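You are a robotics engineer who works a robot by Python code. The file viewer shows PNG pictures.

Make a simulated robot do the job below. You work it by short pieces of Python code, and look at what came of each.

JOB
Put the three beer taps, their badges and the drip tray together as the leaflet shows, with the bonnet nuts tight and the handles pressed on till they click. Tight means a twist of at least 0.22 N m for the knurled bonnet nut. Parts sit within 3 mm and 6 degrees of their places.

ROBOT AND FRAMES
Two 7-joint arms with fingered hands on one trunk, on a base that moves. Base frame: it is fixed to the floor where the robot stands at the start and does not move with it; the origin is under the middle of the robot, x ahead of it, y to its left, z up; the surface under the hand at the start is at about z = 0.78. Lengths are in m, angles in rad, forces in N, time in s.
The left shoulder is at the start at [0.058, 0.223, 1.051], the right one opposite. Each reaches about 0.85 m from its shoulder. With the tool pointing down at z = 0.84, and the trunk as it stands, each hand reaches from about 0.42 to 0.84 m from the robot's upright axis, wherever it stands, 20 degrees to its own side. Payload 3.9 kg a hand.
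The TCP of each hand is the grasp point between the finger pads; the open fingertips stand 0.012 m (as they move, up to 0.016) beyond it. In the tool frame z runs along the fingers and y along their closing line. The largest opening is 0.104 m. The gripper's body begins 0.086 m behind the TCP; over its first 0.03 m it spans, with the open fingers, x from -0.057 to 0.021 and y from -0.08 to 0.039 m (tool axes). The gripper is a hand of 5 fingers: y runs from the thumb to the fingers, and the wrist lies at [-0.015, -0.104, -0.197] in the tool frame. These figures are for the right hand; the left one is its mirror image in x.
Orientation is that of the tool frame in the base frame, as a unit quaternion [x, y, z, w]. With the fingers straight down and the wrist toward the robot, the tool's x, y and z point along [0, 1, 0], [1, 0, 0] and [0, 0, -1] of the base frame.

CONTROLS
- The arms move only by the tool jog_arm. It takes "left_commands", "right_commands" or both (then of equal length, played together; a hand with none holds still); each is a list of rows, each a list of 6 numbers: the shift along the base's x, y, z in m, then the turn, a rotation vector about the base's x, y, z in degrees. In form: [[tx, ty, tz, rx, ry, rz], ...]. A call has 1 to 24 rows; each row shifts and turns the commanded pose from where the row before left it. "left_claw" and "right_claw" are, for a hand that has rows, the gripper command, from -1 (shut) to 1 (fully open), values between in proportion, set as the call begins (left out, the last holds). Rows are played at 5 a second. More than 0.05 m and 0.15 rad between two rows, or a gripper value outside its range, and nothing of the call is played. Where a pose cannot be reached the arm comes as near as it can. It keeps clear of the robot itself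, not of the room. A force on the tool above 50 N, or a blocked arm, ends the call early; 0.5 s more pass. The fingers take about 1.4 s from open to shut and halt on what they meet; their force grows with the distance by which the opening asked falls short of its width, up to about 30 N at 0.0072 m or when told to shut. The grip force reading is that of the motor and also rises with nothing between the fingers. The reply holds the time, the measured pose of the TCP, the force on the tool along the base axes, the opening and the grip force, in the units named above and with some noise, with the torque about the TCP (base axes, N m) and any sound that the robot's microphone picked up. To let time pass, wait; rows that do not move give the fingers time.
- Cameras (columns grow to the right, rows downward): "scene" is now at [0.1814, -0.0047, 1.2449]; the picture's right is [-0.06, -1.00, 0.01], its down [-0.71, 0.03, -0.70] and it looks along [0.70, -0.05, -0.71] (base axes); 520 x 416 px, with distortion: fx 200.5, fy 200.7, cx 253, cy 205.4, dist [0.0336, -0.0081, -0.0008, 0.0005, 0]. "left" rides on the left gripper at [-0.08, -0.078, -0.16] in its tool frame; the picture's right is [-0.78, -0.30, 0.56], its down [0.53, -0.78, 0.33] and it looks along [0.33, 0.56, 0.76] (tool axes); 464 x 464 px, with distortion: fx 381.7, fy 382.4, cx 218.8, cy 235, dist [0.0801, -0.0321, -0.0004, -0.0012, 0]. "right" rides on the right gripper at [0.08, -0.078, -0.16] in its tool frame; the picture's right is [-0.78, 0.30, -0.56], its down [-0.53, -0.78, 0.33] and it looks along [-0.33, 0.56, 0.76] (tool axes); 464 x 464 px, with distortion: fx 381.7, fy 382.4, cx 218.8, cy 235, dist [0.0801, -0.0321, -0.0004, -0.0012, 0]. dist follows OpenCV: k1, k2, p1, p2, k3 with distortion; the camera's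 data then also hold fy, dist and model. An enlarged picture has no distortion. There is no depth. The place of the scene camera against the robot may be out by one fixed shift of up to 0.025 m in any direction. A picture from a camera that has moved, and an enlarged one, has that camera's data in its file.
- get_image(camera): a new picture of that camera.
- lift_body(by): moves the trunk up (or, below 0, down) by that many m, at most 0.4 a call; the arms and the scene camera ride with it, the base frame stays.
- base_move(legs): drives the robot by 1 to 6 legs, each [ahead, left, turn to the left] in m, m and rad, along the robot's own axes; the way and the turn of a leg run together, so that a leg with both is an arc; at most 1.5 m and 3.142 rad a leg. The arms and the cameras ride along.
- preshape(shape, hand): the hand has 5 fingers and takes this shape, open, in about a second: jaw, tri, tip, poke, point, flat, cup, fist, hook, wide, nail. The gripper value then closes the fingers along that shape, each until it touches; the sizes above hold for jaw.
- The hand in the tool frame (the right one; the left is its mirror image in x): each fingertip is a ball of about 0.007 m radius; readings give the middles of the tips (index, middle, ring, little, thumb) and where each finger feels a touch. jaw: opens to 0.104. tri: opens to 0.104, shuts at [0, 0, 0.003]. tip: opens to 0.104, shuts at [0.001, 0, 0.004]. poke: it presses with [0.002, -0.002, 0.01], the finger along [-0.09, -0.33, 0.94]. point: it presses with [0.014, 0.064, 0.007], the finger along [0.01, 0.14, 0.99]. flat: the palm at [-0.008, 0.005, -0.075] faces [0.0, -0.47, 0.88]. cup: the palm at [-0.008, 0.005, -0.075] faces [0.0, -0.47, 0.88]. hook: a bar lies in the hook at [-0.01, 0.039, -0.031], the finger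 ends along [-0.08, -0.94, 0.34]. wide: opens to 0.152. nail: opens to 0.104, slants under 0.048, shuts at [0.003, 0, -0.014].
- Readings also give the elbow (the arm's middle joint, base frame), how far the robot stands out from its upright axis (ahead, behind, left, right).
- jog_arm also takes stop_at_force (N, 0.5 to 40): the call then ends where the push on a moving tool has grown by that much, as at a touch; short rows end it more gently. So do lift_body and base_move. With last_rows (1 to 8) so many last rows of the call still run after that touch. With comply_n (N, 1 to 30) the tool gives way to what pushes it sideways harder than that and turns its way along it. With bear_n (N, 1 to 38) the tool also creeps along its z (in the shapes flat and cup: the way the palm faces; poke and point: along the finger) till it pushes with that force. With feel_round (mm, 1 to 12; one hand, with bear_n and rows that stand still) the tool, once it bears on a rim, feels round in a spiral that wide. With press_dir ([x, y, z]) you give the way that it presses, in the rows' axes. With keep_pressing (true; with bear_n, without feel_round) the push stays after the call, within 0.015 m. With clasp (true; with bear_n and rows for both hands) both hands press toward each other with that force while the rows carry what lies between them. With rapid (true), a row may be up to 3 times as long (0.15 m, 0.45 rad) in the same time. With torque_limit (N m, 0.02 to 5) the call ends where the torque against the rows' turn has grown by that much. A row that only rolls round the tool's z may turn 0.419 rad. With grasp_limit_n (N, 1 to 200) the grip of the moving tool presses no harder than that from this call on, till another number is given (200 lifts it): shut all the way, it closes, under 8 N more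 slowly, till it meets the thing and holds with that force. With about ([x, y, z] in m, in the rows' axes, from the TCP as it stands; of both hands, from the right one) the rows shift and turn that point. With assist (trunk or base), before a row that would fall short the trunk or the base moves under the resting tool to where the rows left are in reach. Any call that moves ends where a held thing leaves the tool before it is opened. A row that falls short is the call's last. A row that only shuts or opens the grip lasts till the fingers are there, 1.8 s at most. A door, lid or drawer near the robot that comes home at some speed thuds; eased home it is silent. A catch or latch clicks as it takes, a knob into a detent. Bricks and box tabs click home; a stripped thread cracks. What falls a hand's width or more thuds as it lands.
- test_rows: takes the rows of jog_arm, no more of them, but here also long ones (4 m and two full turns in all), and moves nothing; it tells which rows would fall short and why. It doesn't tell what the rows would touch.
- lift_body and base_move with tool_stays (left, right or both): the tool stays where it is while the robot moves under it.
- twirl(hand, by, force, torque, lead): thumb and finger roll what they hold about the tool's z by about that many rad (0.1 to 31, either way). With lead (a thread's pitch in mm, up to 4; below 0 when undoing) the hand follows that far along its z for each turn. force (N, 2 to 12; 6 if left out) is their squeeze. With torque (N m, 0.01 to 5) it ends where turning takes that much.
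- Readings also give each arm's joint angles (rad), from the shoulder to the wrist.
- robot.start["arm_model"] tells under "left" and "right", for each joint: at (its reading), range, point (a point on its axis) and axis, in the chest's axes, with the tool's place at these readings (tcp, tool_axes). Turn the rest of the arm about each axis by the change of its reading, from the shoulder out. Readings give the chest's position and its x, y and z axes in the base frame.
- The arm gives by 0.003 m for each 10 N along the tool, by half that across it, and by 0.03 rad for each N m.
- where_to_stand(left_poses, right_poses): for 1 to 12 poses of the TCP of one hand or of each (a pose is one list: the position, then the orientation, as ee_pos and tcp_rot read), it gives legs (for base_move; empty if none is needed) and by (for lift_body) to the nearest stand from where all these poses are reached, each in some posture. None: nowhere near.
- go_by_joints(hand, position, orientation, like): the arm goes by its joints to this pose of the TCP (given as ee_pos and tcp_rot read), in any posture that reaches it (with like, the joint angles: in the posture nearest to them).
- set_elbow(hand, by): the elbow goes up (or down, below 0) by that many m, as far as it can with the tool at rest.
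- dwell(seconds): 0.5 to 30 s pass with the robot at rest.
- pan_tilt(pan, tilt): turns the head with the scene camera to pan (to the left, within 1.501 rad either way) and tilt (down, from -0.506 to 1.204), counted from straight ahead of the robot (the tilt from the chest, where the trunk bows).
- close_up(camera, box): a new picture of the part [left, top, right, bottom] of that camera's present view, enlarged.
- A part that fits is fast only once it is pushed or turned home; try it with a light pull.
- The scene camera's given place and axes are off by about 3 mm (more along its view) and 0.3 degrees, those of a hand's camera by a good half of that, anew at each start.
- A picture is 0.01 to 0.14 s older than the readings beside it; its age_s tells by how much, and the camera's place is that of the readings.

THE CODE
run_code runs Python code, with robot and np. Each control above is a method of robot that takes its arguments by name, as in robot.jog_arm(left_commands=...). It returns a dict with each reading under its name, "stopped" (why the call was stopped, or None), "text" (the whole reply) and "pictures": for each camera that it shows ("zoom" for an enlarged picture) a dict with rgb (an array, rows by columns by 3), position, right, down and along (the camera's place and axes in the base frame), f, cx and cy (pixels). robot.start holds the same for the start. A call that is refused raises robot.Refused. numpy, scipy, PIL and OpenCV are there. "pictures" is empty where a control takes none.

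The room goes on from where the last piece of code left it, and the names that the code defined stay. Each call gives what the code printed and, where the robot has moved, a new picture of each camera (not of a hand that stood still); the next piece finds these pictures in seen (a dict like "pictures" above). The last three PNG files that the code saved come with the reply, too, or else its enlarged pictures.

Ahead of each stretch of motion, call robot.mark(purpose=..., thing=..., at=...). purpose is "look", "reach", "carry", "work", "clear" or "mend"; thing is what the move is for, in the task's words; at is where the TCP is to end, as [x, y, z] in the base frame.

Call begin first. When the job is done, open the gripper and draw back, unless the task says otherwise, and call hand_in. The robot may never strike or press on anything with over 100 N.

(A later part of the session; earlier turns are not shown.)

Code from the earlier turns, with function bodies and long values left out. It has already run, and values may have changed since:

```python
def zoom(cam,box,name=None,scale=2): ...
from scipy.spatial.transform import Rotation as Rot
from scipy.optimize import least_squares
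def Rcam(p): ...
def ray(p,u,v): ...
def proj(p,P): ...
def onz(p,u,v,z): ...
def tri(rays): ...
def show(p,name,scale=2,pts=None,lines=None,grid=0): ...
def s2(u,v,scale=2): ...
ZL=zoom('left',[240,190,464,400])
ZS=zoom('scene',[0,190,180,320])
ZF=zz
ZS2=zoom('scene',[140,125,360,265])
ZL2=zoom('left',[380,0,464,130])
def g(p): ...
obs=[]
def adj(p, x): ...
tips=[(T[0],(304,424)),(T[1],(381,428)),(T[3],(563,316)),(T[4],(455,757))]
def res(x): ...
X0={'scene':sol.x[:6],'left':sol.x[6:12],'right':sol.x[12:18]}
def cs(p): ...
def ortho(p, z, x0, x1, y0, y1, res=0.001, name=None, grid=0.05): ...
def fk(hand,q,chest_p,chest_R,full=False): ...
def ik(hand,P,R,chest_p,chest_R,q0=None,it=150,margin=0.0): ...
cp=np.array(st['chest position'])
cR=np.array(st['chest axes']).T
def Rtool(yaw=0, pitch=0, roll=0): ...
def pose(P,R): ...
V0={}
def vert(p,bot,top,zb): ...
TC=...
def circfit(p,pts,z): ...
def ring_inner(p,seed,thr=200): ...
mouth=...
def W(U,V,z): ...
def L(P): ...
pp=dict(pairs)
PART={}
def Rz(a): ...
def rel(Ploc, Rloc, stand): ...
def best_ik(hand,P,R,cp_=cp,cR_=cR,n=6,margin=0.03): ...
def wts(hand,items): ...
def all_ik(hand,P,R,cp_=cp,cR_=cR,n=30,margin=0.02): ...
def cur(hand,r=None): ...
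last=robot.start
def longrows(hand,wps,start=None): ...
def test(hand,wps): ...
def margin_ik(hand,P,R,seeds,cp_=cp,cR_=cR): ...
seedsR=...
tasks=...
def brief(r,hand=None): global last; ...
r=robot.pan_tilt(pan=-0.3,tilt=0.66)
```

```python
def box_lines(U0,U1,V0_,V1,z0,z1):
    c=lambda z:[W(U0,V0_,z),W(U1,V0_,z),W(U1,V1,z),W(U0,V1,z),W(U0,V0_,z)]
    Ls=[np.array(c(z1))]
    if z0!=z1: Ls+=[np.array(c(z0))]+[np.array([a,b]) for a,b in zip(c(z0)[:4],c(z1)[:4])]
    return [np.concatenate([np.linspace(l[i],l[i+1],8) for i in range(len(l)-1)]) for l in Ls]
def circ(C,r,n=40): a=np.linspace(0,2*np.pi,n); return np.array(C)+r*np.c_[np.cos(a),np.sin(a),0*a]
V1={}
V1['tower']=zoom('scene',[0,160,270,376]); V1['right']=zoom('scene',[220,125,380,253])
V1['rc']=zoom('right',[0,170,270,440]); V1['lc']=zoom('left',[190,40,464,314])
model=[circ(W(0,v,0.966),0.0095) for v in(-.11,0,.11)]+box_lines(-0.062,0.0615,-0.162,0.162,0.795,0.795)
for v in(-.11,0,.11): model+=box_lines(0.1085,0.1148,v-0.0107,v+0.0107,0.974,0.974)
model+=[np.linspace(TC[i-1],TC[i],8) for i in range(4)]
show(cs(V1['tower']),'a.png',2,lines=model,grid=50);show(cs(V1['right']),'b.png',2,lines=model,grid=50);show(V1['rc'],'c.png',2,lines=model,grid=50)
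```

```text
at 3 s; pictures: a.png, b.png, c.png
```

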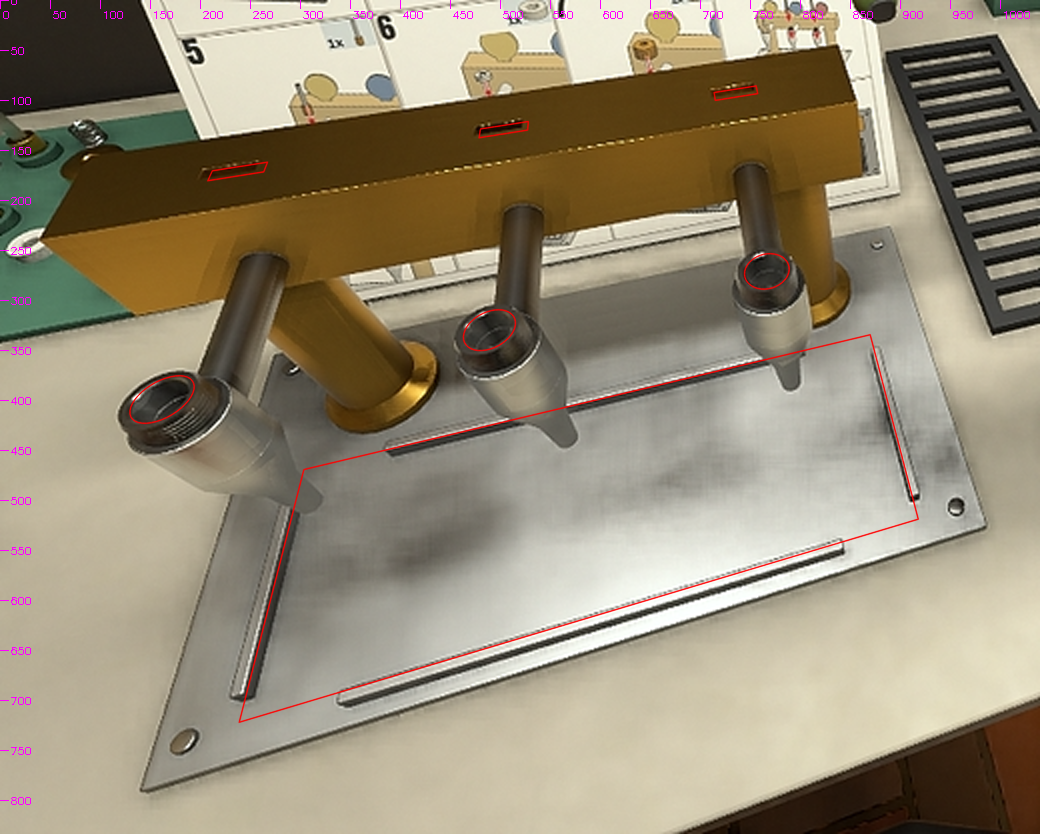

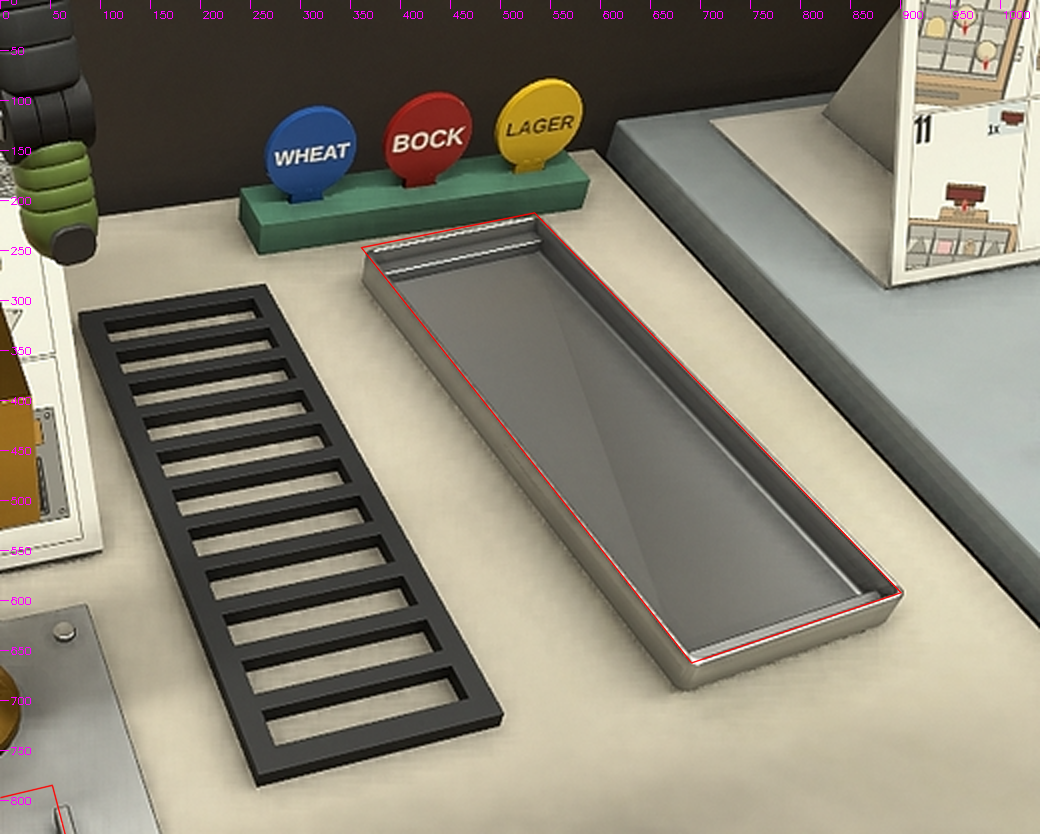

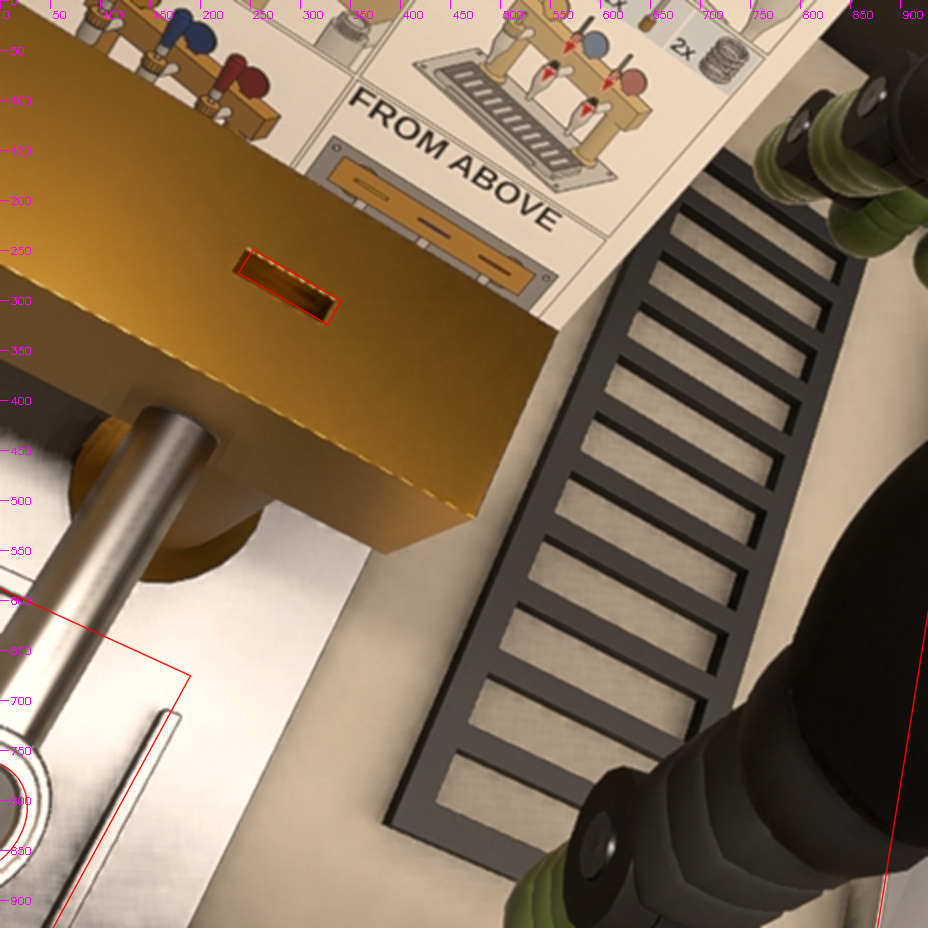

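```python
def zoom_at(cam,P,half=30,pic=None):
    p=pic or robot.get_image(camera=cam)['pictures'][cam]
    p=cs(p) if cam=='scene' else p
    u,v=proj(p,P)[0]; H_,W_=p['rgb'].shape[:2]; hx=half*W_/H_
    u=np.clip(u,hx,W_-hx); v=np.clip(v,half,H_-half)
    return zoom(cam,[u-hx,v-half,u+hx,v+half])
show(V1['lc'],'a.png',2,lines=model,grid=50)
V1['bl']=zoom('scene',[0,185,110,273]); V1['br']=zoom('scene',[160,160,270,248])
show(V1['bl'],'b.png',2,grid=50);show(V1['br'],'c.png',2,grid=50)
```

```text
at 3 s; pictures: a.png, b.png, c.png
```

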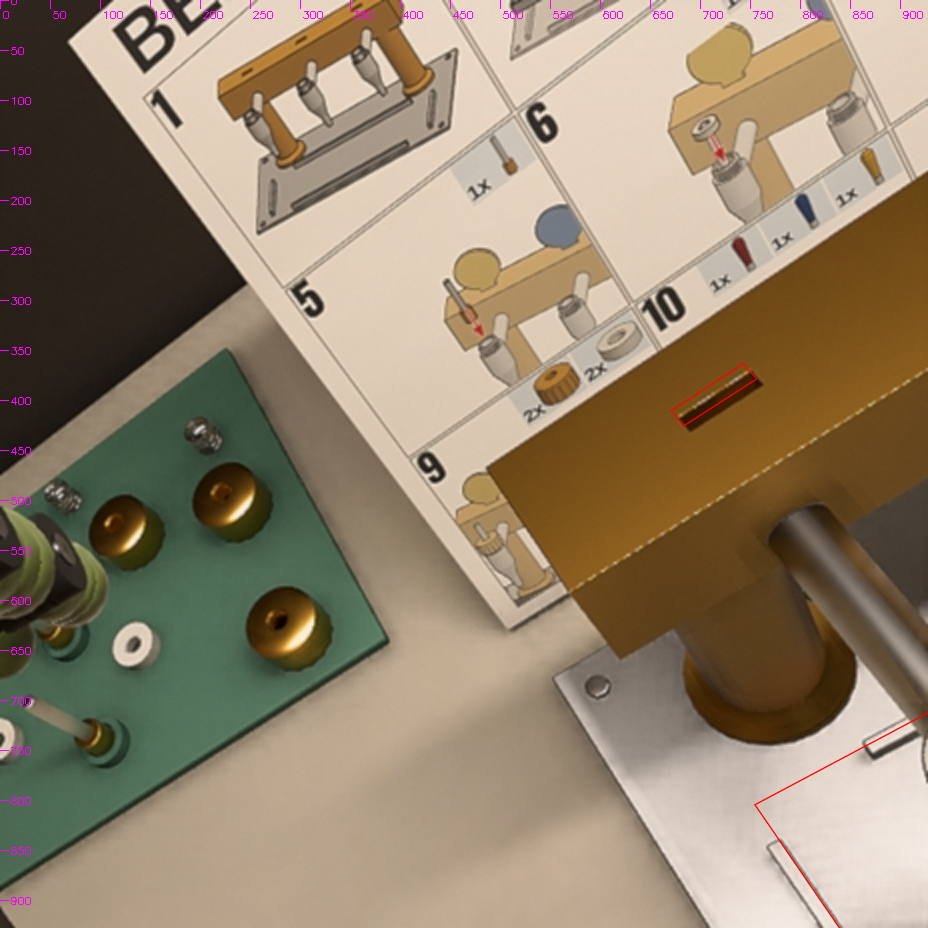

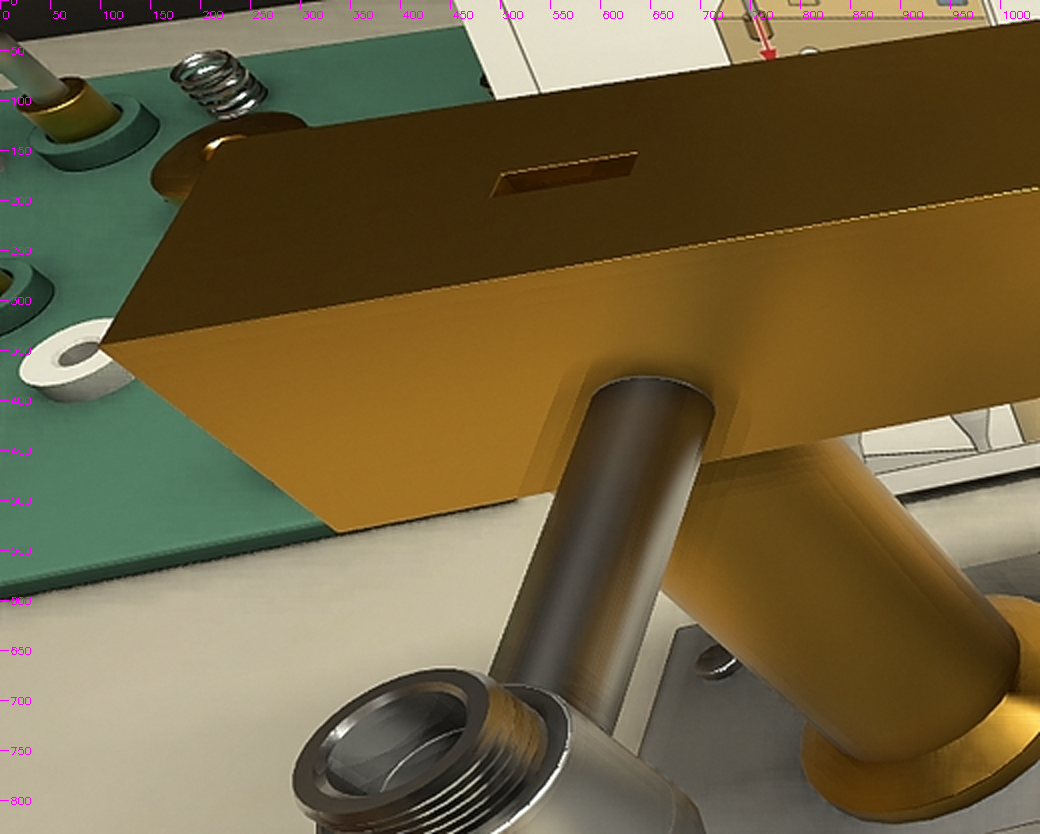

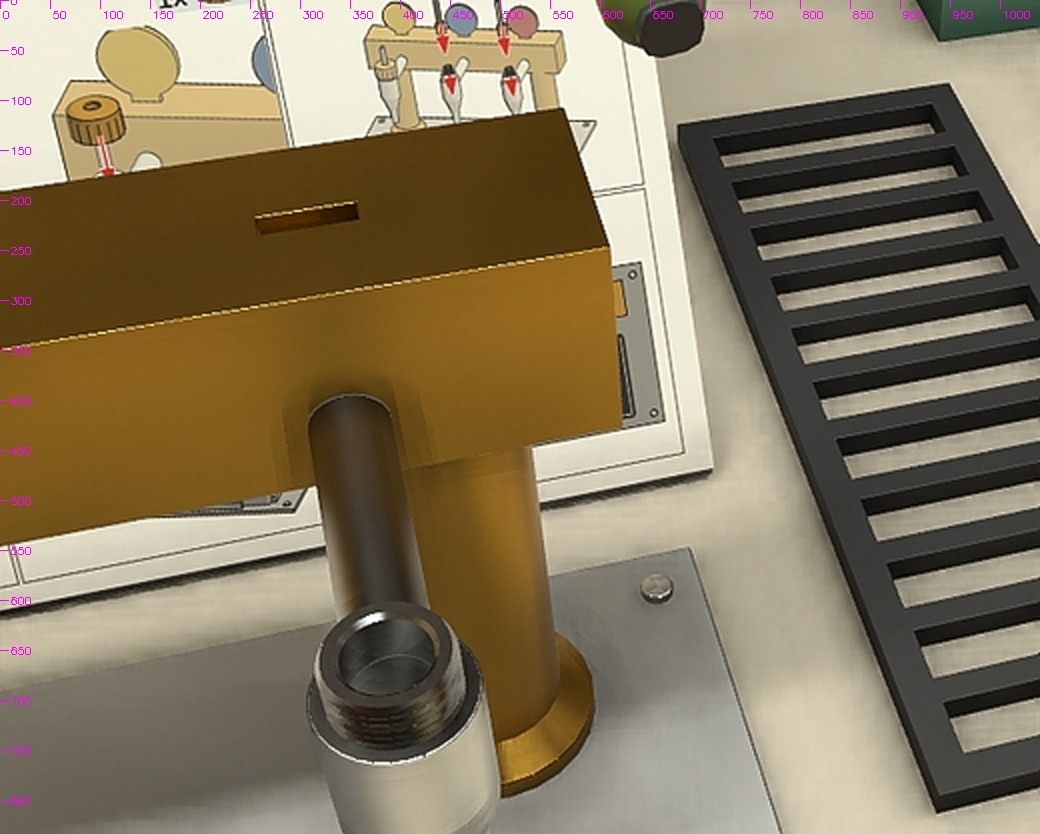

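```python
show(V0['slotL'],'a.png',2,grid=50);show(V0['slotR'],'b.png',2,grid=50)
V1['bad']=zoom('scene',[250,128,330,192]); show(V1['bad'],'c.png',2,grid=50)
```

```text
at 3 s; pictures: a.png, b.png, c.png
```

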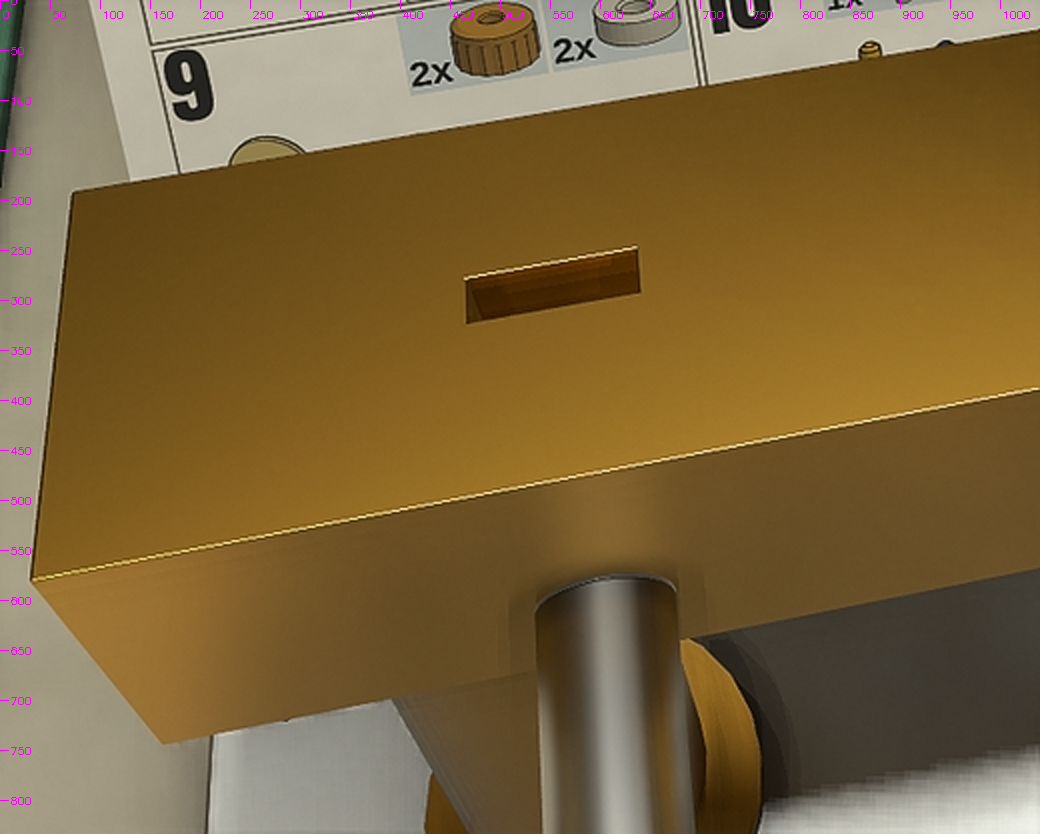

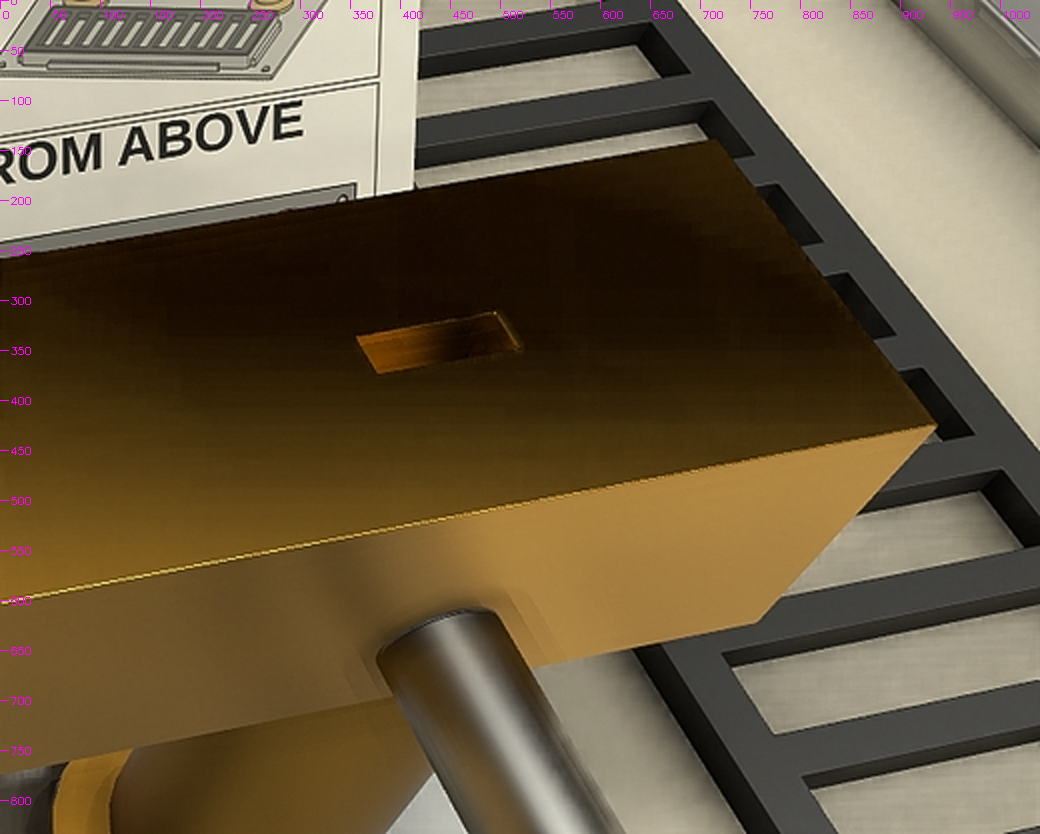

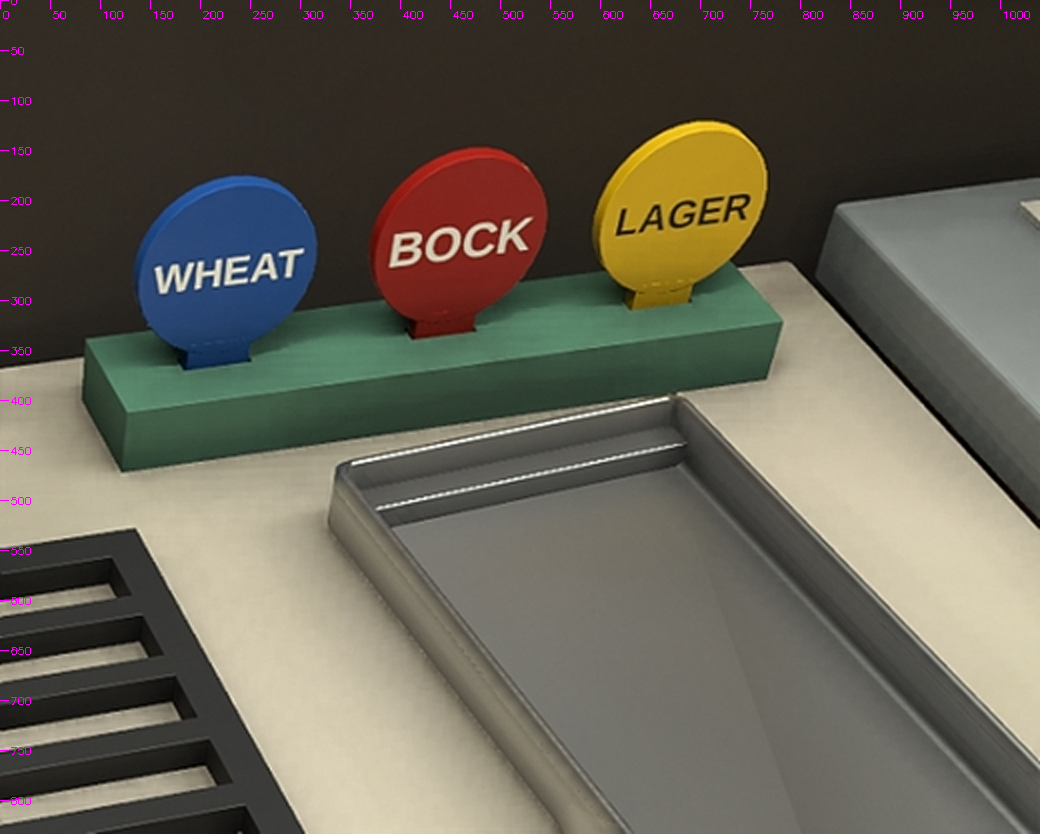

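```python
def unadj(p):
    x=X0['scene']; q=dict(p); R=Rot.from_rotvec(x[3:6]).inv()
    q['position']=np.array(p['position'])-x[:3]
    for k in('right','down','along'): q[k]=R.apply(p[k])
    return q
R0={k:unadj(v) for k,v in V0.items()}
def S(p,u,v): return ('scene',p,s2(u,v))
def Lc(p,u,v): return ('left',p,s2(u,v))
def Rc(p,u,v): return ('right',p,s2(u,v))
F={}
F['beamFL']=[S(R0['slotL'],31,581),S(V1['bl'],99,346),Lc(V1['lc'],569,594)]
F['beamBL']=[S(R0['slotL'],72,192),Lc(V1['lc'],486,467)]
F['beamFLb']=[S(R0['slotL'],163,744),S(V1['bl'],338,532),Lc(V1['lc'],621,659)]
F['beamFR']=[S(R0['slotR'],937,426),S(V1['br'],610,247),Rc(V1['rc'],477,518)]
F['beamBR']=[S(R0['slotR'],717,139),S(V1['br'],562,108),Rc(V1['rc'],557,333)]
F['beamFRb']=[S(R0['slotR'],759,622),S(V1['br'],622,427),Rc(V1['rc'],386,555)]
F['sL_fl']=[S(R0['slotL'],466,324),S(V1['bl'],491,197),Lc(V1['lc'],689,431)]
F['sL_fr']=[S(R0['slotL'],641,292),S(V1['bl'],630,175),Lc(V1['lc'],763,384)]
F['sL_bl']=[S(R0['slotL'],465,279),S(V1['bl'],501,174),Lc(V1['lc'],678,416)]
F['sL_br']=[S(R0['slotL'],638,247),S(V1['bl'],638,152),Lc(V1['lc'],751,370)]
F['sR_fl']=[S(R0['slotR'],378,374),S(V1['br'],256,235),Rc(V1['rc'],233,270)]
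F['sR_bl']=[S(R0['slotR'],356,336),S(V1['br'],254,216),Rc(V1['rc'],248,247)]
F['sR_br']=[S(R0['slotR'],498,311),S(V1['br'],357,201),Rc(V1['rc'],337,298)]
F['grNL']=[S(R0['grateN'],295,709),S(V1['right'],258,775),Rc(V1['rc'],391,823)]
F['grNR']=[S(R0['grateN'],873,573),S(V1['right'],503,714)]
F['grFR']=[S(R0['badges'],173,671),S(V1['bad'],135,529)]
F['grS1']=[S(R0['grateN'],310,625),S(V1['right'],275,746),Rc(V1['rc'],435,803)]
F['holdFL']=[S(R0['badges'],142,527),S(V1['bad'],127,413)]
F['holdFLb']=[S(R0['badges'],113,588),S(V1['bad'],122,471)]
F['holdFR']=[S(R0['badges'],883,430),S(V1['bad'],783,322)]
F['holdFRb']=[S(R0['badges'],838,490),S(V1['bad'],767,378)]
F['holdBL']=[S(R0['badges'],64,431),S(V1['bad'],86,340)]
F['plateFR']=[S(R0['ribR'],814,662),S(V1['tower'],987,526)]
F['boltFR']=[S(R0['ribR'],727,597),S(V1['tower'],956,505)]
F['matFR']=[S(ZS,903,558),Lc(V1['lc'],389,639)]
F['matBR']=[Lc(ZL,511,8),Lc(V1['lc'],228,349)]
F['colB']=[Lc(ZL,474,499),S(ZS,631,434),Lc(V1['lc'],133,644),S(V1['bl'],79,353)]
F['stemC']=[Lc(ZL,386,637),S(ZS,405,456),Lc(V1['lc'],29,702)]
F['leaf1']=[Lc(ZL2,594,660),S(ZS2,71,287),Lc(V1['lc'],143,95)]
F['leaf2']=[Lc(ZL2,606,587),S(ZS2,79,272),Lc(V1['lc'],143,73)]
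F['leaf3']=[S(R0['slotR'],380,79),S(V1['br'],644,186),Rc(V1['rc'],606,237)]
OBS=list(F.values())+obs[:21:2]+obs[21:30]
def adjc(p,x,shift=None):
    # x: pos(3), rot(3) in the camera's axes
    Rm=Rcam(p).T; q=dict(p); Rn=Rm@Rot.from_rotvec(x[3:6]).as_matrix()
    q['position']=np.array(p['position'])+Rm@x[:3]+(0 if shift is None else shift)
    q['right'],q['down'],q['along']=Rn.T
    return q
def heading_of(p): return 0.001 if p['position'][0]>0.15 and abs(p['position'][1])<0.05 else 0.132
def mk(x,mode):
    def f(c,p):
        if c=='scene':
            s=x[18:21]
            if mode=='robot': s=Rz(np.degrees(heading_of(p)))@s
            if mode=='cam': s=Rcam(p).T@s
            return adjc(p,x[:6],s)
        return adjc(p,x[6:12] if c=='left' else x[12:18])
    return f
def res2(x,mode):
    f=mk(x,mode); r=[]; cache={}
    def ff(c,p):
        if id(p) not in cache: cache[id(p)]=f(c,p)
        return cache[id(p)]
    for o in OBS:
        ps=[ff(c,p) for c,p,uv in o]
        P,_=tri([ray(p,*uv) for p,(c,_,uv) in zip(ps,o)])
        for p,(c,_,uv) in zip(ps,o): r+=list((proj(p,P)[0]-uv)/p['f']/0.0012)
    for P,uv in tips:
        p=ff('scene',ZF); r+=list((proj(p,P)[0]-s2(*uv))/p['f']/0.006)
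    r+=list(x[:3]/0.002)+list(x[3:6]/0.004)+list(x[6:9]/0.0012)+list(x[9:12]/0.0025)+list(x[12:15]/0.0012)+list(x[15:18]/0.0025)+list(x[18:21]/0.02)
    return np.array(r)
SOL={}
for mode in ['world','robot','cam']:
    s=least_squares(res2,np.zeros(21),x_scale=0.001,args=(mode,),max_nfev=12); SOL[mode]=s
    print(mode,s.cost,len(s.fun)); print(s.x.reshape(7,3))
```

```text
world 17.047050620618776 273
[[ 0.0007  0.0013 -0.0026]
 [ 0.      0.0011  0.0045]
 [-0.0006 -0.0002 -0.0003]
 [ 0.0005 -0.0023 -0.0017]
 [-0.0004  0.0003 -0.001 ]
 [-0.0017 -0.0003 -0.0001]
 [ 0.0186 -0.0051  0.0047]]
robot 14.21279964890767 273
[[-0.0008 -0.0018  0.0021]
 [ 0.0009  0.0015  0.0046]
 [-0.0004 -0.0008  0.0002]
 [ 0.0014 -0.0022 -0.0022]
 [-0.0004 -0.0001 -0.0006]
 [-0.001   0.0001  0.0005]
 [ 0.0139 -0.0063  0.0054]]
cam 34.970012970809044 273
[[ 0.0001 -0.0001  0.    ]
 [ 0.0001 -0.0003  0.0039]
 [-0.0007  0.0015 -0.0021]
 [-0.0012 -0.003  -0.0013]
 [-0.0007  0.0016 -0.0022]
 [-0.0025 -0.0008 -0.0012]
 [ 0.0051 -0.0139  0.0044]]
at 3 s; pictures: none, as the robot has not moved
```

```python
XC=SOL['robot'].x.copy()
def cal(c,p): return mk(XC,'robot')(c,p)
def cs(p): return cal('scene',p)
FP={}
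for k,o in F.items():
    P,e=tri([ray(cal(c,p),*uv) for c,p,uv in o]); FP[k]=P; print(k,L(P),np.round(e,4))
for k,(a,b) in pp.items():
    P,e=tri([ray(cal('left',ZL),*s2(*a)),ray(cal('scene',ZS),*s2(*b))]); PART[k]=P; print(k,L(P),np.round(e,4))
for z in [0.962,0.965,0.968]:
    for k,v in mouth.items():
        c,r_=circfit(cs(R0[k]),v,z); print(z,k,L(c),round(r_,4))
    c,r_=circfit(cs(V1['br']),[(330,664),(388,613),(445,652),(385,701),(346,628),(428,686),(343,690),(430,623)],z); print(' R1',L(c),r_)
    c,r_=circfit(cs(V1['bl']),[(314,765),(425,681),(475,715),(360,797),(350,712),(440,770),(463,690),(325,788)],z); print(' L1',L(c),r_)
```

```text
beamFL [0.0834 0.1699 0.9785] [0.0002 0.0003 0.0005]
beamBL [0.1325 0.1699 0.979 ] [0.0001 0.0001]
beamFLb [0.0832 0.1696 0.9239] [0.0001 0.     0.0001]
beamFR [ 0.0847 -0.1676  0.9784] [0.0002 0.0001 0.0002]
beamBR [ 0.1331 -0.1668  0.979 ] [0.0005 0.     0.0004]
beamFRb [ 0.0842 -0.1673  0.9239] [0.0001 0.0002 0.0001]
sL_fl [0.1054 0.1211 0.9788] [0.0002 0.     0.0002]
sL_fr [0.1054 0.0999 0.9788] [0.0001 0.     0.0001]
sL_bl [0.1112 0.121  0.979 ] [0.0001 0.0001 0.0002]
sL_br [0.1112 0.0998 0.979 ] [0.0001 0.     0.0001]
sR_fl [ 0.1058 -0.0973  0.9791] [0.     0.0001 0.0001]
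sR_bl [ 0.112  -0.0974  0.9791] [0.     0.0001 0.0001]
sR_br [ 0.1121 -0.1187  0.979 ] [0.0002 0.0002 0.0002]
grNL [ 0.0458 -0.2414  0.794 ] [0.0002 0.0002 0.0002]
grNR [ 0.0458 -0.3507  0.7944] [0.0003 0.0003]
grFR [ 0.3544 -0.3503  0.7934] [0.0001 0.0001]
grS1 [ 0.0567 -0.2525  0.7943] [0.0001 0.0002 0.0002]
holdFL [ 0.3937 -0.3603  0.8052] [0.0002 0.0002]
holdFLb [ 0.3932 -0.3601  0.7847] [0.0001 0.0001]
holdFR [ 0.3932 -0.5784  0.8047] [0. 0.]
holdFRb [ 0.394  -0.5791  0.7832] [0.0003 0.0003]
holdBL [ 0.4323 -0.3602  0.8057] [0.0001 0.0001]
plateFR [-0.0739 -0.1976  0.7897] [0. 0.]
boltFR [-0.0596 -0.1833  0.7943] [0.0002 0.0002]
matFR [0.2121 0.2531 0.786 ] [0.0003 0.0003]
matBR [0.4205 0.2544 0.7863] [0.0002 0.0002]
colB [0.2837 0.3672 0.7977] [0.0002 0.0003 0.0002 0.0003]
stemC [0.2461 0.4032 0.8585] [0.0003 0.0004 0.0003]
leaf1 [0.3174 0.1962 1.021 ] [0.0003 0.0001 0.0004]
leaf2 [0.3198 0.1917 1.0263] [0.0001 0.0004 0.0002]
leaf3 [ 0.23   -0.2027  0.871 ] [0.0003 0.0003 0.0005]
stemA [0.386  0.4035 0.8582] [0.0004 0.0004]
stemB [0.3159 0.4033 0.859 ] [0.0001 0.0001]
stemC [0.2461 0.4032 0.8589] [0.0003 0.0003]
colA [0.3785 0.4376 0.7974] [0.0002 0.0002]
colB [0.284  0.3673 0.7969] [0.0002 0.0002]
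colC [0.2819 0.4606 0.7972] [0.0002 0.0002]
nutA [0.3453 0.3457 0.8118] [0.0002 0.0002]
nutB [0.3196 0.2867 0.813 ] [0.0004 0.0004]
nutC [0.2376 0.2896 0.8125] [0.0001 0.0001]
sprA [0.3941 0.3718 0.8066] [0.0009 0.0009]
sprB [0.3694 0.2857 0.8048] [0.0007 0.0007]
sprC [0.3348 0.4781 0.806 ] [0.0005 0.0005]
0.962 tapL [-0.0002  0.1108  0.962 ] 0.0095
0.962 tapM [ 0.0002 -0.0009  0.962 ] 0.0095
0.962 tapR [ 0.0007 -0.1125  0.962 ] 0.0094
 R1 [ 0.0036 -0.1083  0.962 ] 0.010196758989070234
 L1 [0.0037 0.1146 0.962 ] 0.009909388157114729
0.965 tapL [-0.0006  0.1105  0.965 ] 0.0094
0.965 tapM [-0.0002 -0.0001  0.965 ] 0.0094
0.965 tapR [ 0.0002 -0.1105  0.965 ] 0.0093
 R1 [ 0.0013 -0.1084  0.965 ] 0.010089698137105429
 L1 [0.0013 0.1121 0.965 ] 0.00980534455466966
0.968 tapL [-0.001   0.1101  0.968 ] 0.0093
0.968 tapM [-0.0006  0.0007  0.968 ] 0.0093
0.968 tapR [-0.0002 -0.1086  0.968 ] 0.0092
 R1 [-0.001  -0.1085  0.968 ] 0.00998263728515446
 L1 [-0.001   0.1097  0.968 ] 0.009701300952230079
at 3 s; pictures: none, as the robot has not moved
```

```python
tc=[[S(R0['trayN'],505,625),S(V1['right'],691,665)],[S(R0['trayN'],1003,443),S(V1['right'],905,592)],[S(R0['trayF'],538,194),S(V1['bad'],684,391)],[S(R0['trayF'],153,274),S(V1['bad'],334,461)]]
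TC=[]
for o in tc:
    P,e=tri([ray(cal(c,p),*uv) for c,p,uv in o]); TC.append(P); print(L(P),np.round(e,4))
print([np.linalg.norm((TC[i]-TC[i-1])[:2]) for i in range(4)])
d=L(TC[3])-L(TC[0])+L(TC[2])-L(TC[1]); print('yaw',np.degrees(np.arctan2(d[1],d[0])),'left mid',L((TC[0]+TC[3])/2),'centre',L(np.mean(TC,0)))
for i in range(2):
    r=robot.get_image(camera='right'); print(r['text'][:200],r['pictures']['right']['position'],r['pictures']['right']['along'])
from scipy.interpolate import PchipInterpolator, CubicSpline
from scipy.spatial.transform import Slerp
TH=7.8
def RT(yaw=0,pitch=0,roll=0): return Rz(TH)@Rtool(yaw,pitch,roll)
CMD={h:cur(h) for h in('left','right')}
def plan(start,wps,v=0.035,w=0.12,ease=True,nmin=1):
    """smooth path through waypoints (P,R); returns list of poses, one a row"""
    Ps=np.array([start[0]]+[np.array(a[0],float) for a in wps]); Rs=Rot.from_matrix([start[1]]+[a[1] for a in wps])
    seg=np.array([max(np.linalg.norm(Ps[i+1]-Ps[i])/v,(Rs[i+1]*Rs[i].inv()).magnitude()/w,1e-3) for i in range(len(wps))])
    t=np.r_[0,np.cumsum(seg)]
    fP=PchipInterpolator(t,Ps) if len(wps)>1 else (lambda s:Ps[0]+np.outer(s/t[-1],Ps[1]-Ps[0]))
    fR=Slerp(t,Rs)
    n=max(nmin,int(np.ceil(t[-1]+(1.5 if ease else 0))))
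    while True:
        if ease and n>=4:
            sp=np.ones(n); sp[0]=0.45; sp[-1]=0.35; sp[-2]=0.75
            if n>6: sp[1]=0.8
        else: sp=np.ones(n)
        s=np.clip(np.cumsum(sp)/sp.sum()*t[-1],0,t[-1])
        P=fP(s); R=fR(s); out=[(P[i],R[i].as_matrix()) for i in range(n)]
        pr=[start]+out
        if all(np.linalg.norm(pr[i+1][0]-pr[i][0])<0.048 and Rot.from_matrix(pr[i+1][1]@pr[i][1].T).magnitude()<0.145 for i in range(n)): return out
        n+=1
def torows(start,poses): return longrows(None,poses,start)
def claw(w): return float(np.clip(2*w/0.104-1,-1,1))
def move(hand,wps,v=0.035,w=0.12,width=None,ease=True,nmin=1,dry=False,hold=0,quiet=False,**kw):
    poses=plan(CMD[hand],wps,v,w,ease,nmin); poses+= [poses[-1]]*hold
    if dry:
        rows=torows(CMD[hand],poses)
        if len(rows)>24: 
            k=int(np.ceil(len(poses)/24)); rows=torows(CMD[hand],poses[::-1][::k][::-1])
        print(len(poses),'rows:',robot.test_rows(**{hand+'_commands':rows})['text']); return poses
    nch=int(np.ceil(len(poses)/24)); 
    for ch in np.array_split(np.arange(len(poses)),nch):
        ps=[poses[i] for i in ch]; a={hand+'_commands':torows(CMD[hand],ps)}
        if width is not None: a[hand+'_claw']=claw(width); width=None
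        r=robot.jog_arm(**a,**kw)
        if r['stopped'] or 'bear_n' in kw or 'comply_n' in kw: CMD[hand]=cur(hand,r)
        else: CMD[hand]=ps[-1]
        if r['stopped']: break
    if not quiet: brief(r,hand)
    else: globals()['last']={**last,**r}
    e=cur(hand,r)[0]-CMD[hand][0]; 
    if not quiet: print('  meas-cmd',np.round(Rz(-TH)@e,4),np.round(np.degrees(Rot.from_matrix(cur(hand,r)[1]@CMD[hand][1].T).magnitude()),2))
    return r
def chest(): return np.array(last['chest position']),np.array(last['chest axes']).T
def sim(hand,poses,q=None,every=3):
    q=np.array(last[hand+'_joint angles']) if q is None else q
    for i,(P,R) in enumerate(poses):
        q,e=ik(hand,P,R,*chest(),q,40,0.0)
        if i%every==0 or i==len(poses)-1:
            pts=fk(hand,q,*chest(),True)[2]; print(i,round(e,4),np.round(q,2),'tcp',np.round(L(P),3),'elb',np.round(L(pts[3]),3),'wr',np.round(L(pts[5]),3))
    return q
wp=[(W(0.11,-0.36,1.02),RT(-45,5)),(W(0.197,-0.424,0.87),RT(-85,10))]
ps=move('right',wp,dry=True); sim('right',ps)
```

```text
[ 0.0389 -0.4329  0.8085] [0.0002 0.0002]
[ 0.049 -0.551  0.807] [0.0007 0.0007]
[ 0.3669 -0.5303  0.8035] [0.0003 0.0003]
[ 0.3562 -0.411   0.8054] [0. 0.]
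[np.float64(0.3180879015051179), np.float64(0.11858294631297212), np.float64(0.31855689093545625), np.float64(0.11980186188614587)]
yaw 3.8358517439601103 left mid [ 0.1975 -0.4219  0.8069] centre [ 0.2028 -0.4813  0.8061]
taken [ 0.249  -0.1633  1.2521] [ 0.5945 -0.2591 -0.7612]
taken [ 0.249  -0.1633  1.2521] [ 0.5945 -0.2591 -0.7612]
14 rows: every row is in reach
right fingertips at the last pose, as now bent (base frame): [[0.516, -0.531, 0.879], [0.5, -0.536, 0.878], [0.483, -0.539, 0.882], [0.468, -0.537, 0.901], [0.485, -0.42, 0.86]]
0 0.0002 [ 1.95  0.49 -1.03  1.86 -1.88  2.01 -1.91] tcp [ 0.069 -0.182  1.089] elb [-0.064 -0.445  1.124] wr [-0.036 -0.191  1.286]
3 0.0 [ 2.    0.74 -1.19  1.94 -1.91  2.01 -1.75] tcp [ 0.082 -0.282  1.066] elb [-0.107 -0.511  1.124] wr [-0.027 -0.251  1.258]
6 0.0001 [ 2.01  0.84 -1.38  1.92 -2.03  2.01 -1.54] tcp [ 0.107 -0.356  1.024] elb [-0.129 -0.536  1.116] wr [ 0.009 -0.284  1.212]
9 0.0001 [ 1.96  0.79 -1.58  1.74 -2.13  2.01 -1.29] tcp [ 0.145 -0.399  0.962] elb [-0.113 -0.523  1.105] wr [ 0.076 -0.289  1.145]
12 0.0001 [ 1.81  0.63 -1.66  1.39 -2.21  1.98 -1.09] tcp [ 0.19  -0.423  0.881] elb [-0.076 -0.482  1.068] wr [ 0.158 -0.29   1.058]
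13 0.0001 [ 1.79  0.6  -1.66  1.33 -2.21  1.98 -1.07] tcp [ 0.197 -0.424  0.87 ] elb [-0.07  -0.473  1.062] wr [ 0.17  -0.289  1.046]
at 3 s; pictures: scene
```

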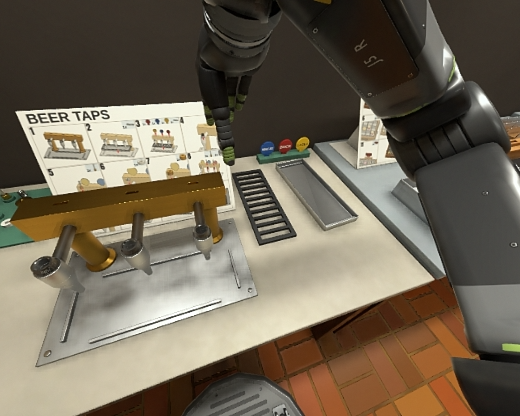

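```python
robot.mark(purpose='reach',thing='drip tray',at=list(W(0.197,-0.423,0.802)))
wp=[(W(0.11,-0.36,1.02),RT(-45,5)),(W(0.197,-0.423,0.845),RT(-85.7,10))]
r=move('right',wp,width=0.034)
print(r['right_fingertips'])
def tips_w(hand,r=None):
    r=r or last; P,R=cur(hand,r); return np.array(r[hand+'_fingertips'])@R.T+P
print(np.array([L(t) for t in tips_w('right')]))
pr=cal('right',r['pictures']['right']); ps_=cs(zoom_at('scene',W(0.2,-0.42,0.84),55))
model_tray=[np.linspace(np.r_[TC[i-1][:2],0.806],np.r_[TC[i][:2],0.806],8) for i in range(4)]
show(pr,'a.png',2,pts=tips_w('right'),lines=model_tray); show(ps_,'b.png',2,pts=tips_w('right'),lines=model_tray)
```

```text
t=7.3 stop=None
 right UVz=[ 0.1949 -0.4245  0.8466] zaxis=[ 0.013 -0.176 -0.984] yaw=-85.5 F=[-0.6 -0.3 -1. ] T=[-0.02 -0.04  0.03] w=0.0340 gf=0.2 q=[ 1.96  0.56 -2.02  1.34 -1.97  1.8  -0.93]
  | right joints allow a turn about the tool's z of: [1.047, -1.92]
  meas-cmd [-0.0021 -0.0015  0.0016] 0.28
[[0.0061, 0.0241, 0.004], [-0.0114, 0.0246, 0.0029], [-0.0275, 0.0254, -0.0001], [-0.0432, 0.0275, -0.0122], [-0.0001, -0.0251, 0.0024]]
[[ 0.2029 -0.4484  0.8469]
 [ 0.1855 -0.4501  0.8481]
 [ 0.1695 -0.4516  0.8512]
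 [ 0.1538 -0.4528  0.8635]
 [ 0.1929 -0.4003  0.8398]]
Traceback (most recent call last):
  File "code27", line 8, in <module>
    pr=cal('right',r['pictures']['right']); ps_=cs(zoom_at('scene',W(0.2,-0.42,0.84),55))
                   ~~~~~~~~~~~~~^^^^^^^^^
KeyError: 'right'
at 7 s; pictures: scene, right
```

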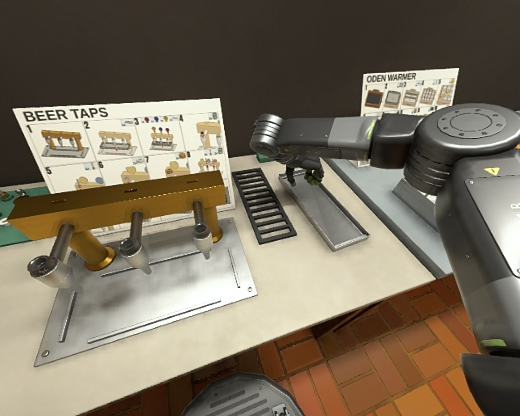

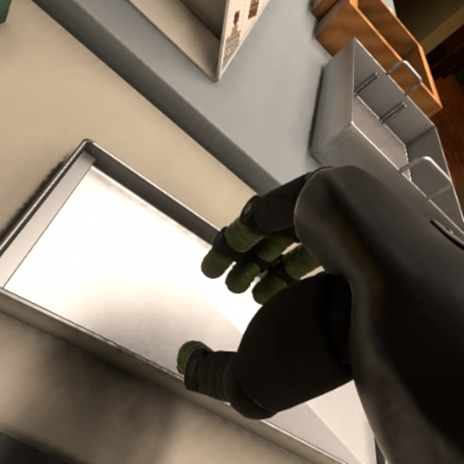

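```python
print(r['text'])
def img(cam): return cal(cam,robot.get_image(camera=cam)['pictures'][cam])
pr=img('right'); ps_=cs(zoom('scene',[230,130,400,266]))
model_tray=[np.linspace(np.r_[TC[i-1][:2],0.806],np.r_[TC[i][:2],0.806],8) for i in range(4)]
show(pr,'a.png',2,pts=tips_w('right'),lines=model_tray,grid=50); show(ps_,'b.png',2,pts=tips_w('right'),lines=model_tray,grid=50)
```

```text
clock: 7.3
left_ee_pos: [0.1979, 0.1527, 1.1561]
left_tcp_rot: [0.658, 0.753, -0.002, 0.0]
left_ft_force: [-1.4, -0.6, 0.0]
left_torque: [0.04, 0.01, 0.01]
left_gripper_width: 0.1038
left_gripper_force: 0.1
left_shape: jaw
left_fingertips: [[-0.0065, 0.0586, 0.0035], [0.0108, 0.0592, 0.0034], [0.0279, 0.0602, 0.0002], [0.0438, 0.0568, -0.0195], [0.0008, -0.0594, 0.0018]]
left_joint angles: [2.164, 1.117, -0.925, 1.911, 1.63, -2.021, 0.777]
left_elbow: [-0.0198, 0.3164, 1.1204]
right_ee_pos: [0.4969, -0.4745, 0.8466]
right_tcp_rot: [0.99, 0.107, 0.009, 0.088]
right_ft_force: [-0.6, -0.4, -1.0]
right_torque: [-0.01, -0.04, 0.03]
right_gripper_width: 0.034
right_gripper_force: 0.2
right_shape: jaw
right_fingertips: [[0.0061, 0.0241, 0.004], [-0.0114, 0.0246, 0.0029], [-0.0275, 0.0254, -0.0001], [-0.0432, 0.0275, -0.0122], [-0.0001, -0.0251, 0.0024]]
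right_joint angles: [1.957, 0.56, -2.019, 1.344, -1.967, 1.799, -0.93]
right_elbow: [0.2401, -0.5488, 1.1022]
right joints allow a turn about the tool's z of: [1.047, -1.92]
trunk travel left (down, up): [-0.175, 0.216]
robot x, y, heading: [-0.1464, -0.2152, 0.132]
stands out: [0.634, 0.424, 0.588, 0.46]
chest position: [-0.1256, -0.2117, 1.0533]
chest axes: [[0.9763, 0.1307, -0.1724], [-0.1327, 0.9911, -0.0006], [0.1708, 0.0235, 0.985]]
head pan, tilt: [-0.302, 0.66]
at 7 s; pictures: a.png, b.png
```

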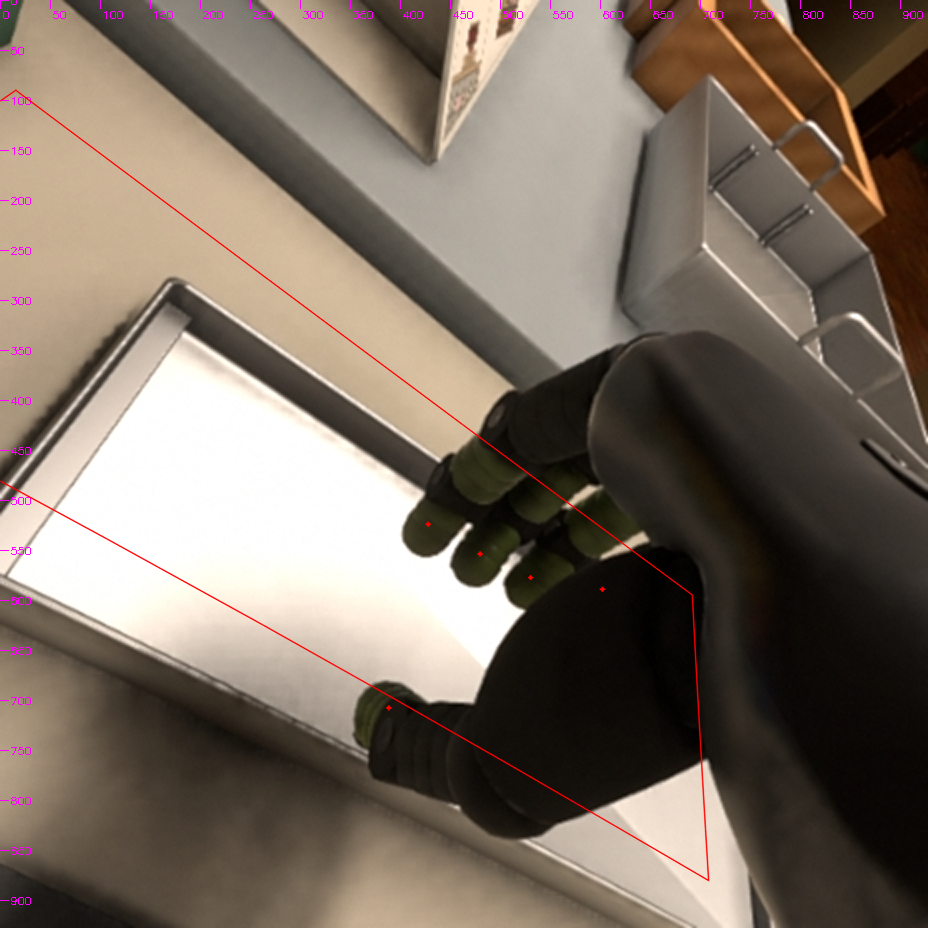

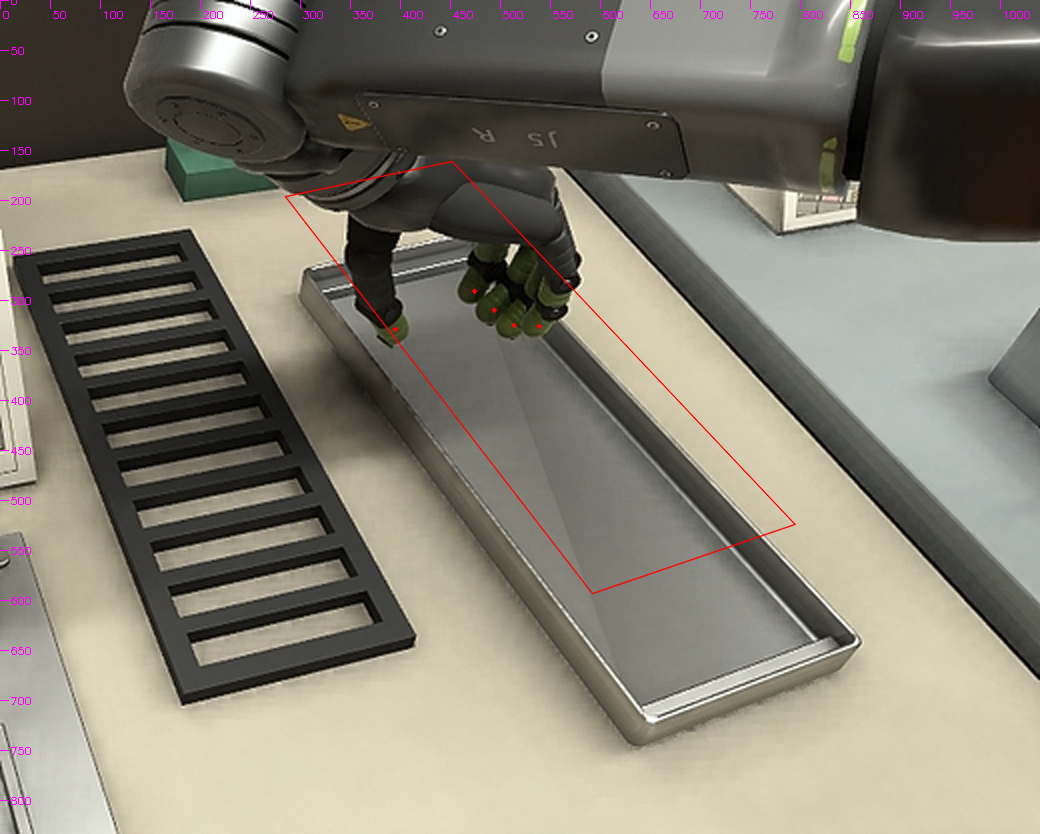

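```python
zn=cs(zoom('scene',[315,210,385,266])); zf=cs(zoom('scene',[268,150,338,206])); zh=cal('right',zoom('right',[0,110,230,340]))
show(zn,'a.png',2,grid=50);show(zf,'b.png',2,grid=50);show(zh,'c.png',2,grid=50)
```

```text
at 7 s; pictures: a.png, b.png, c.png
```

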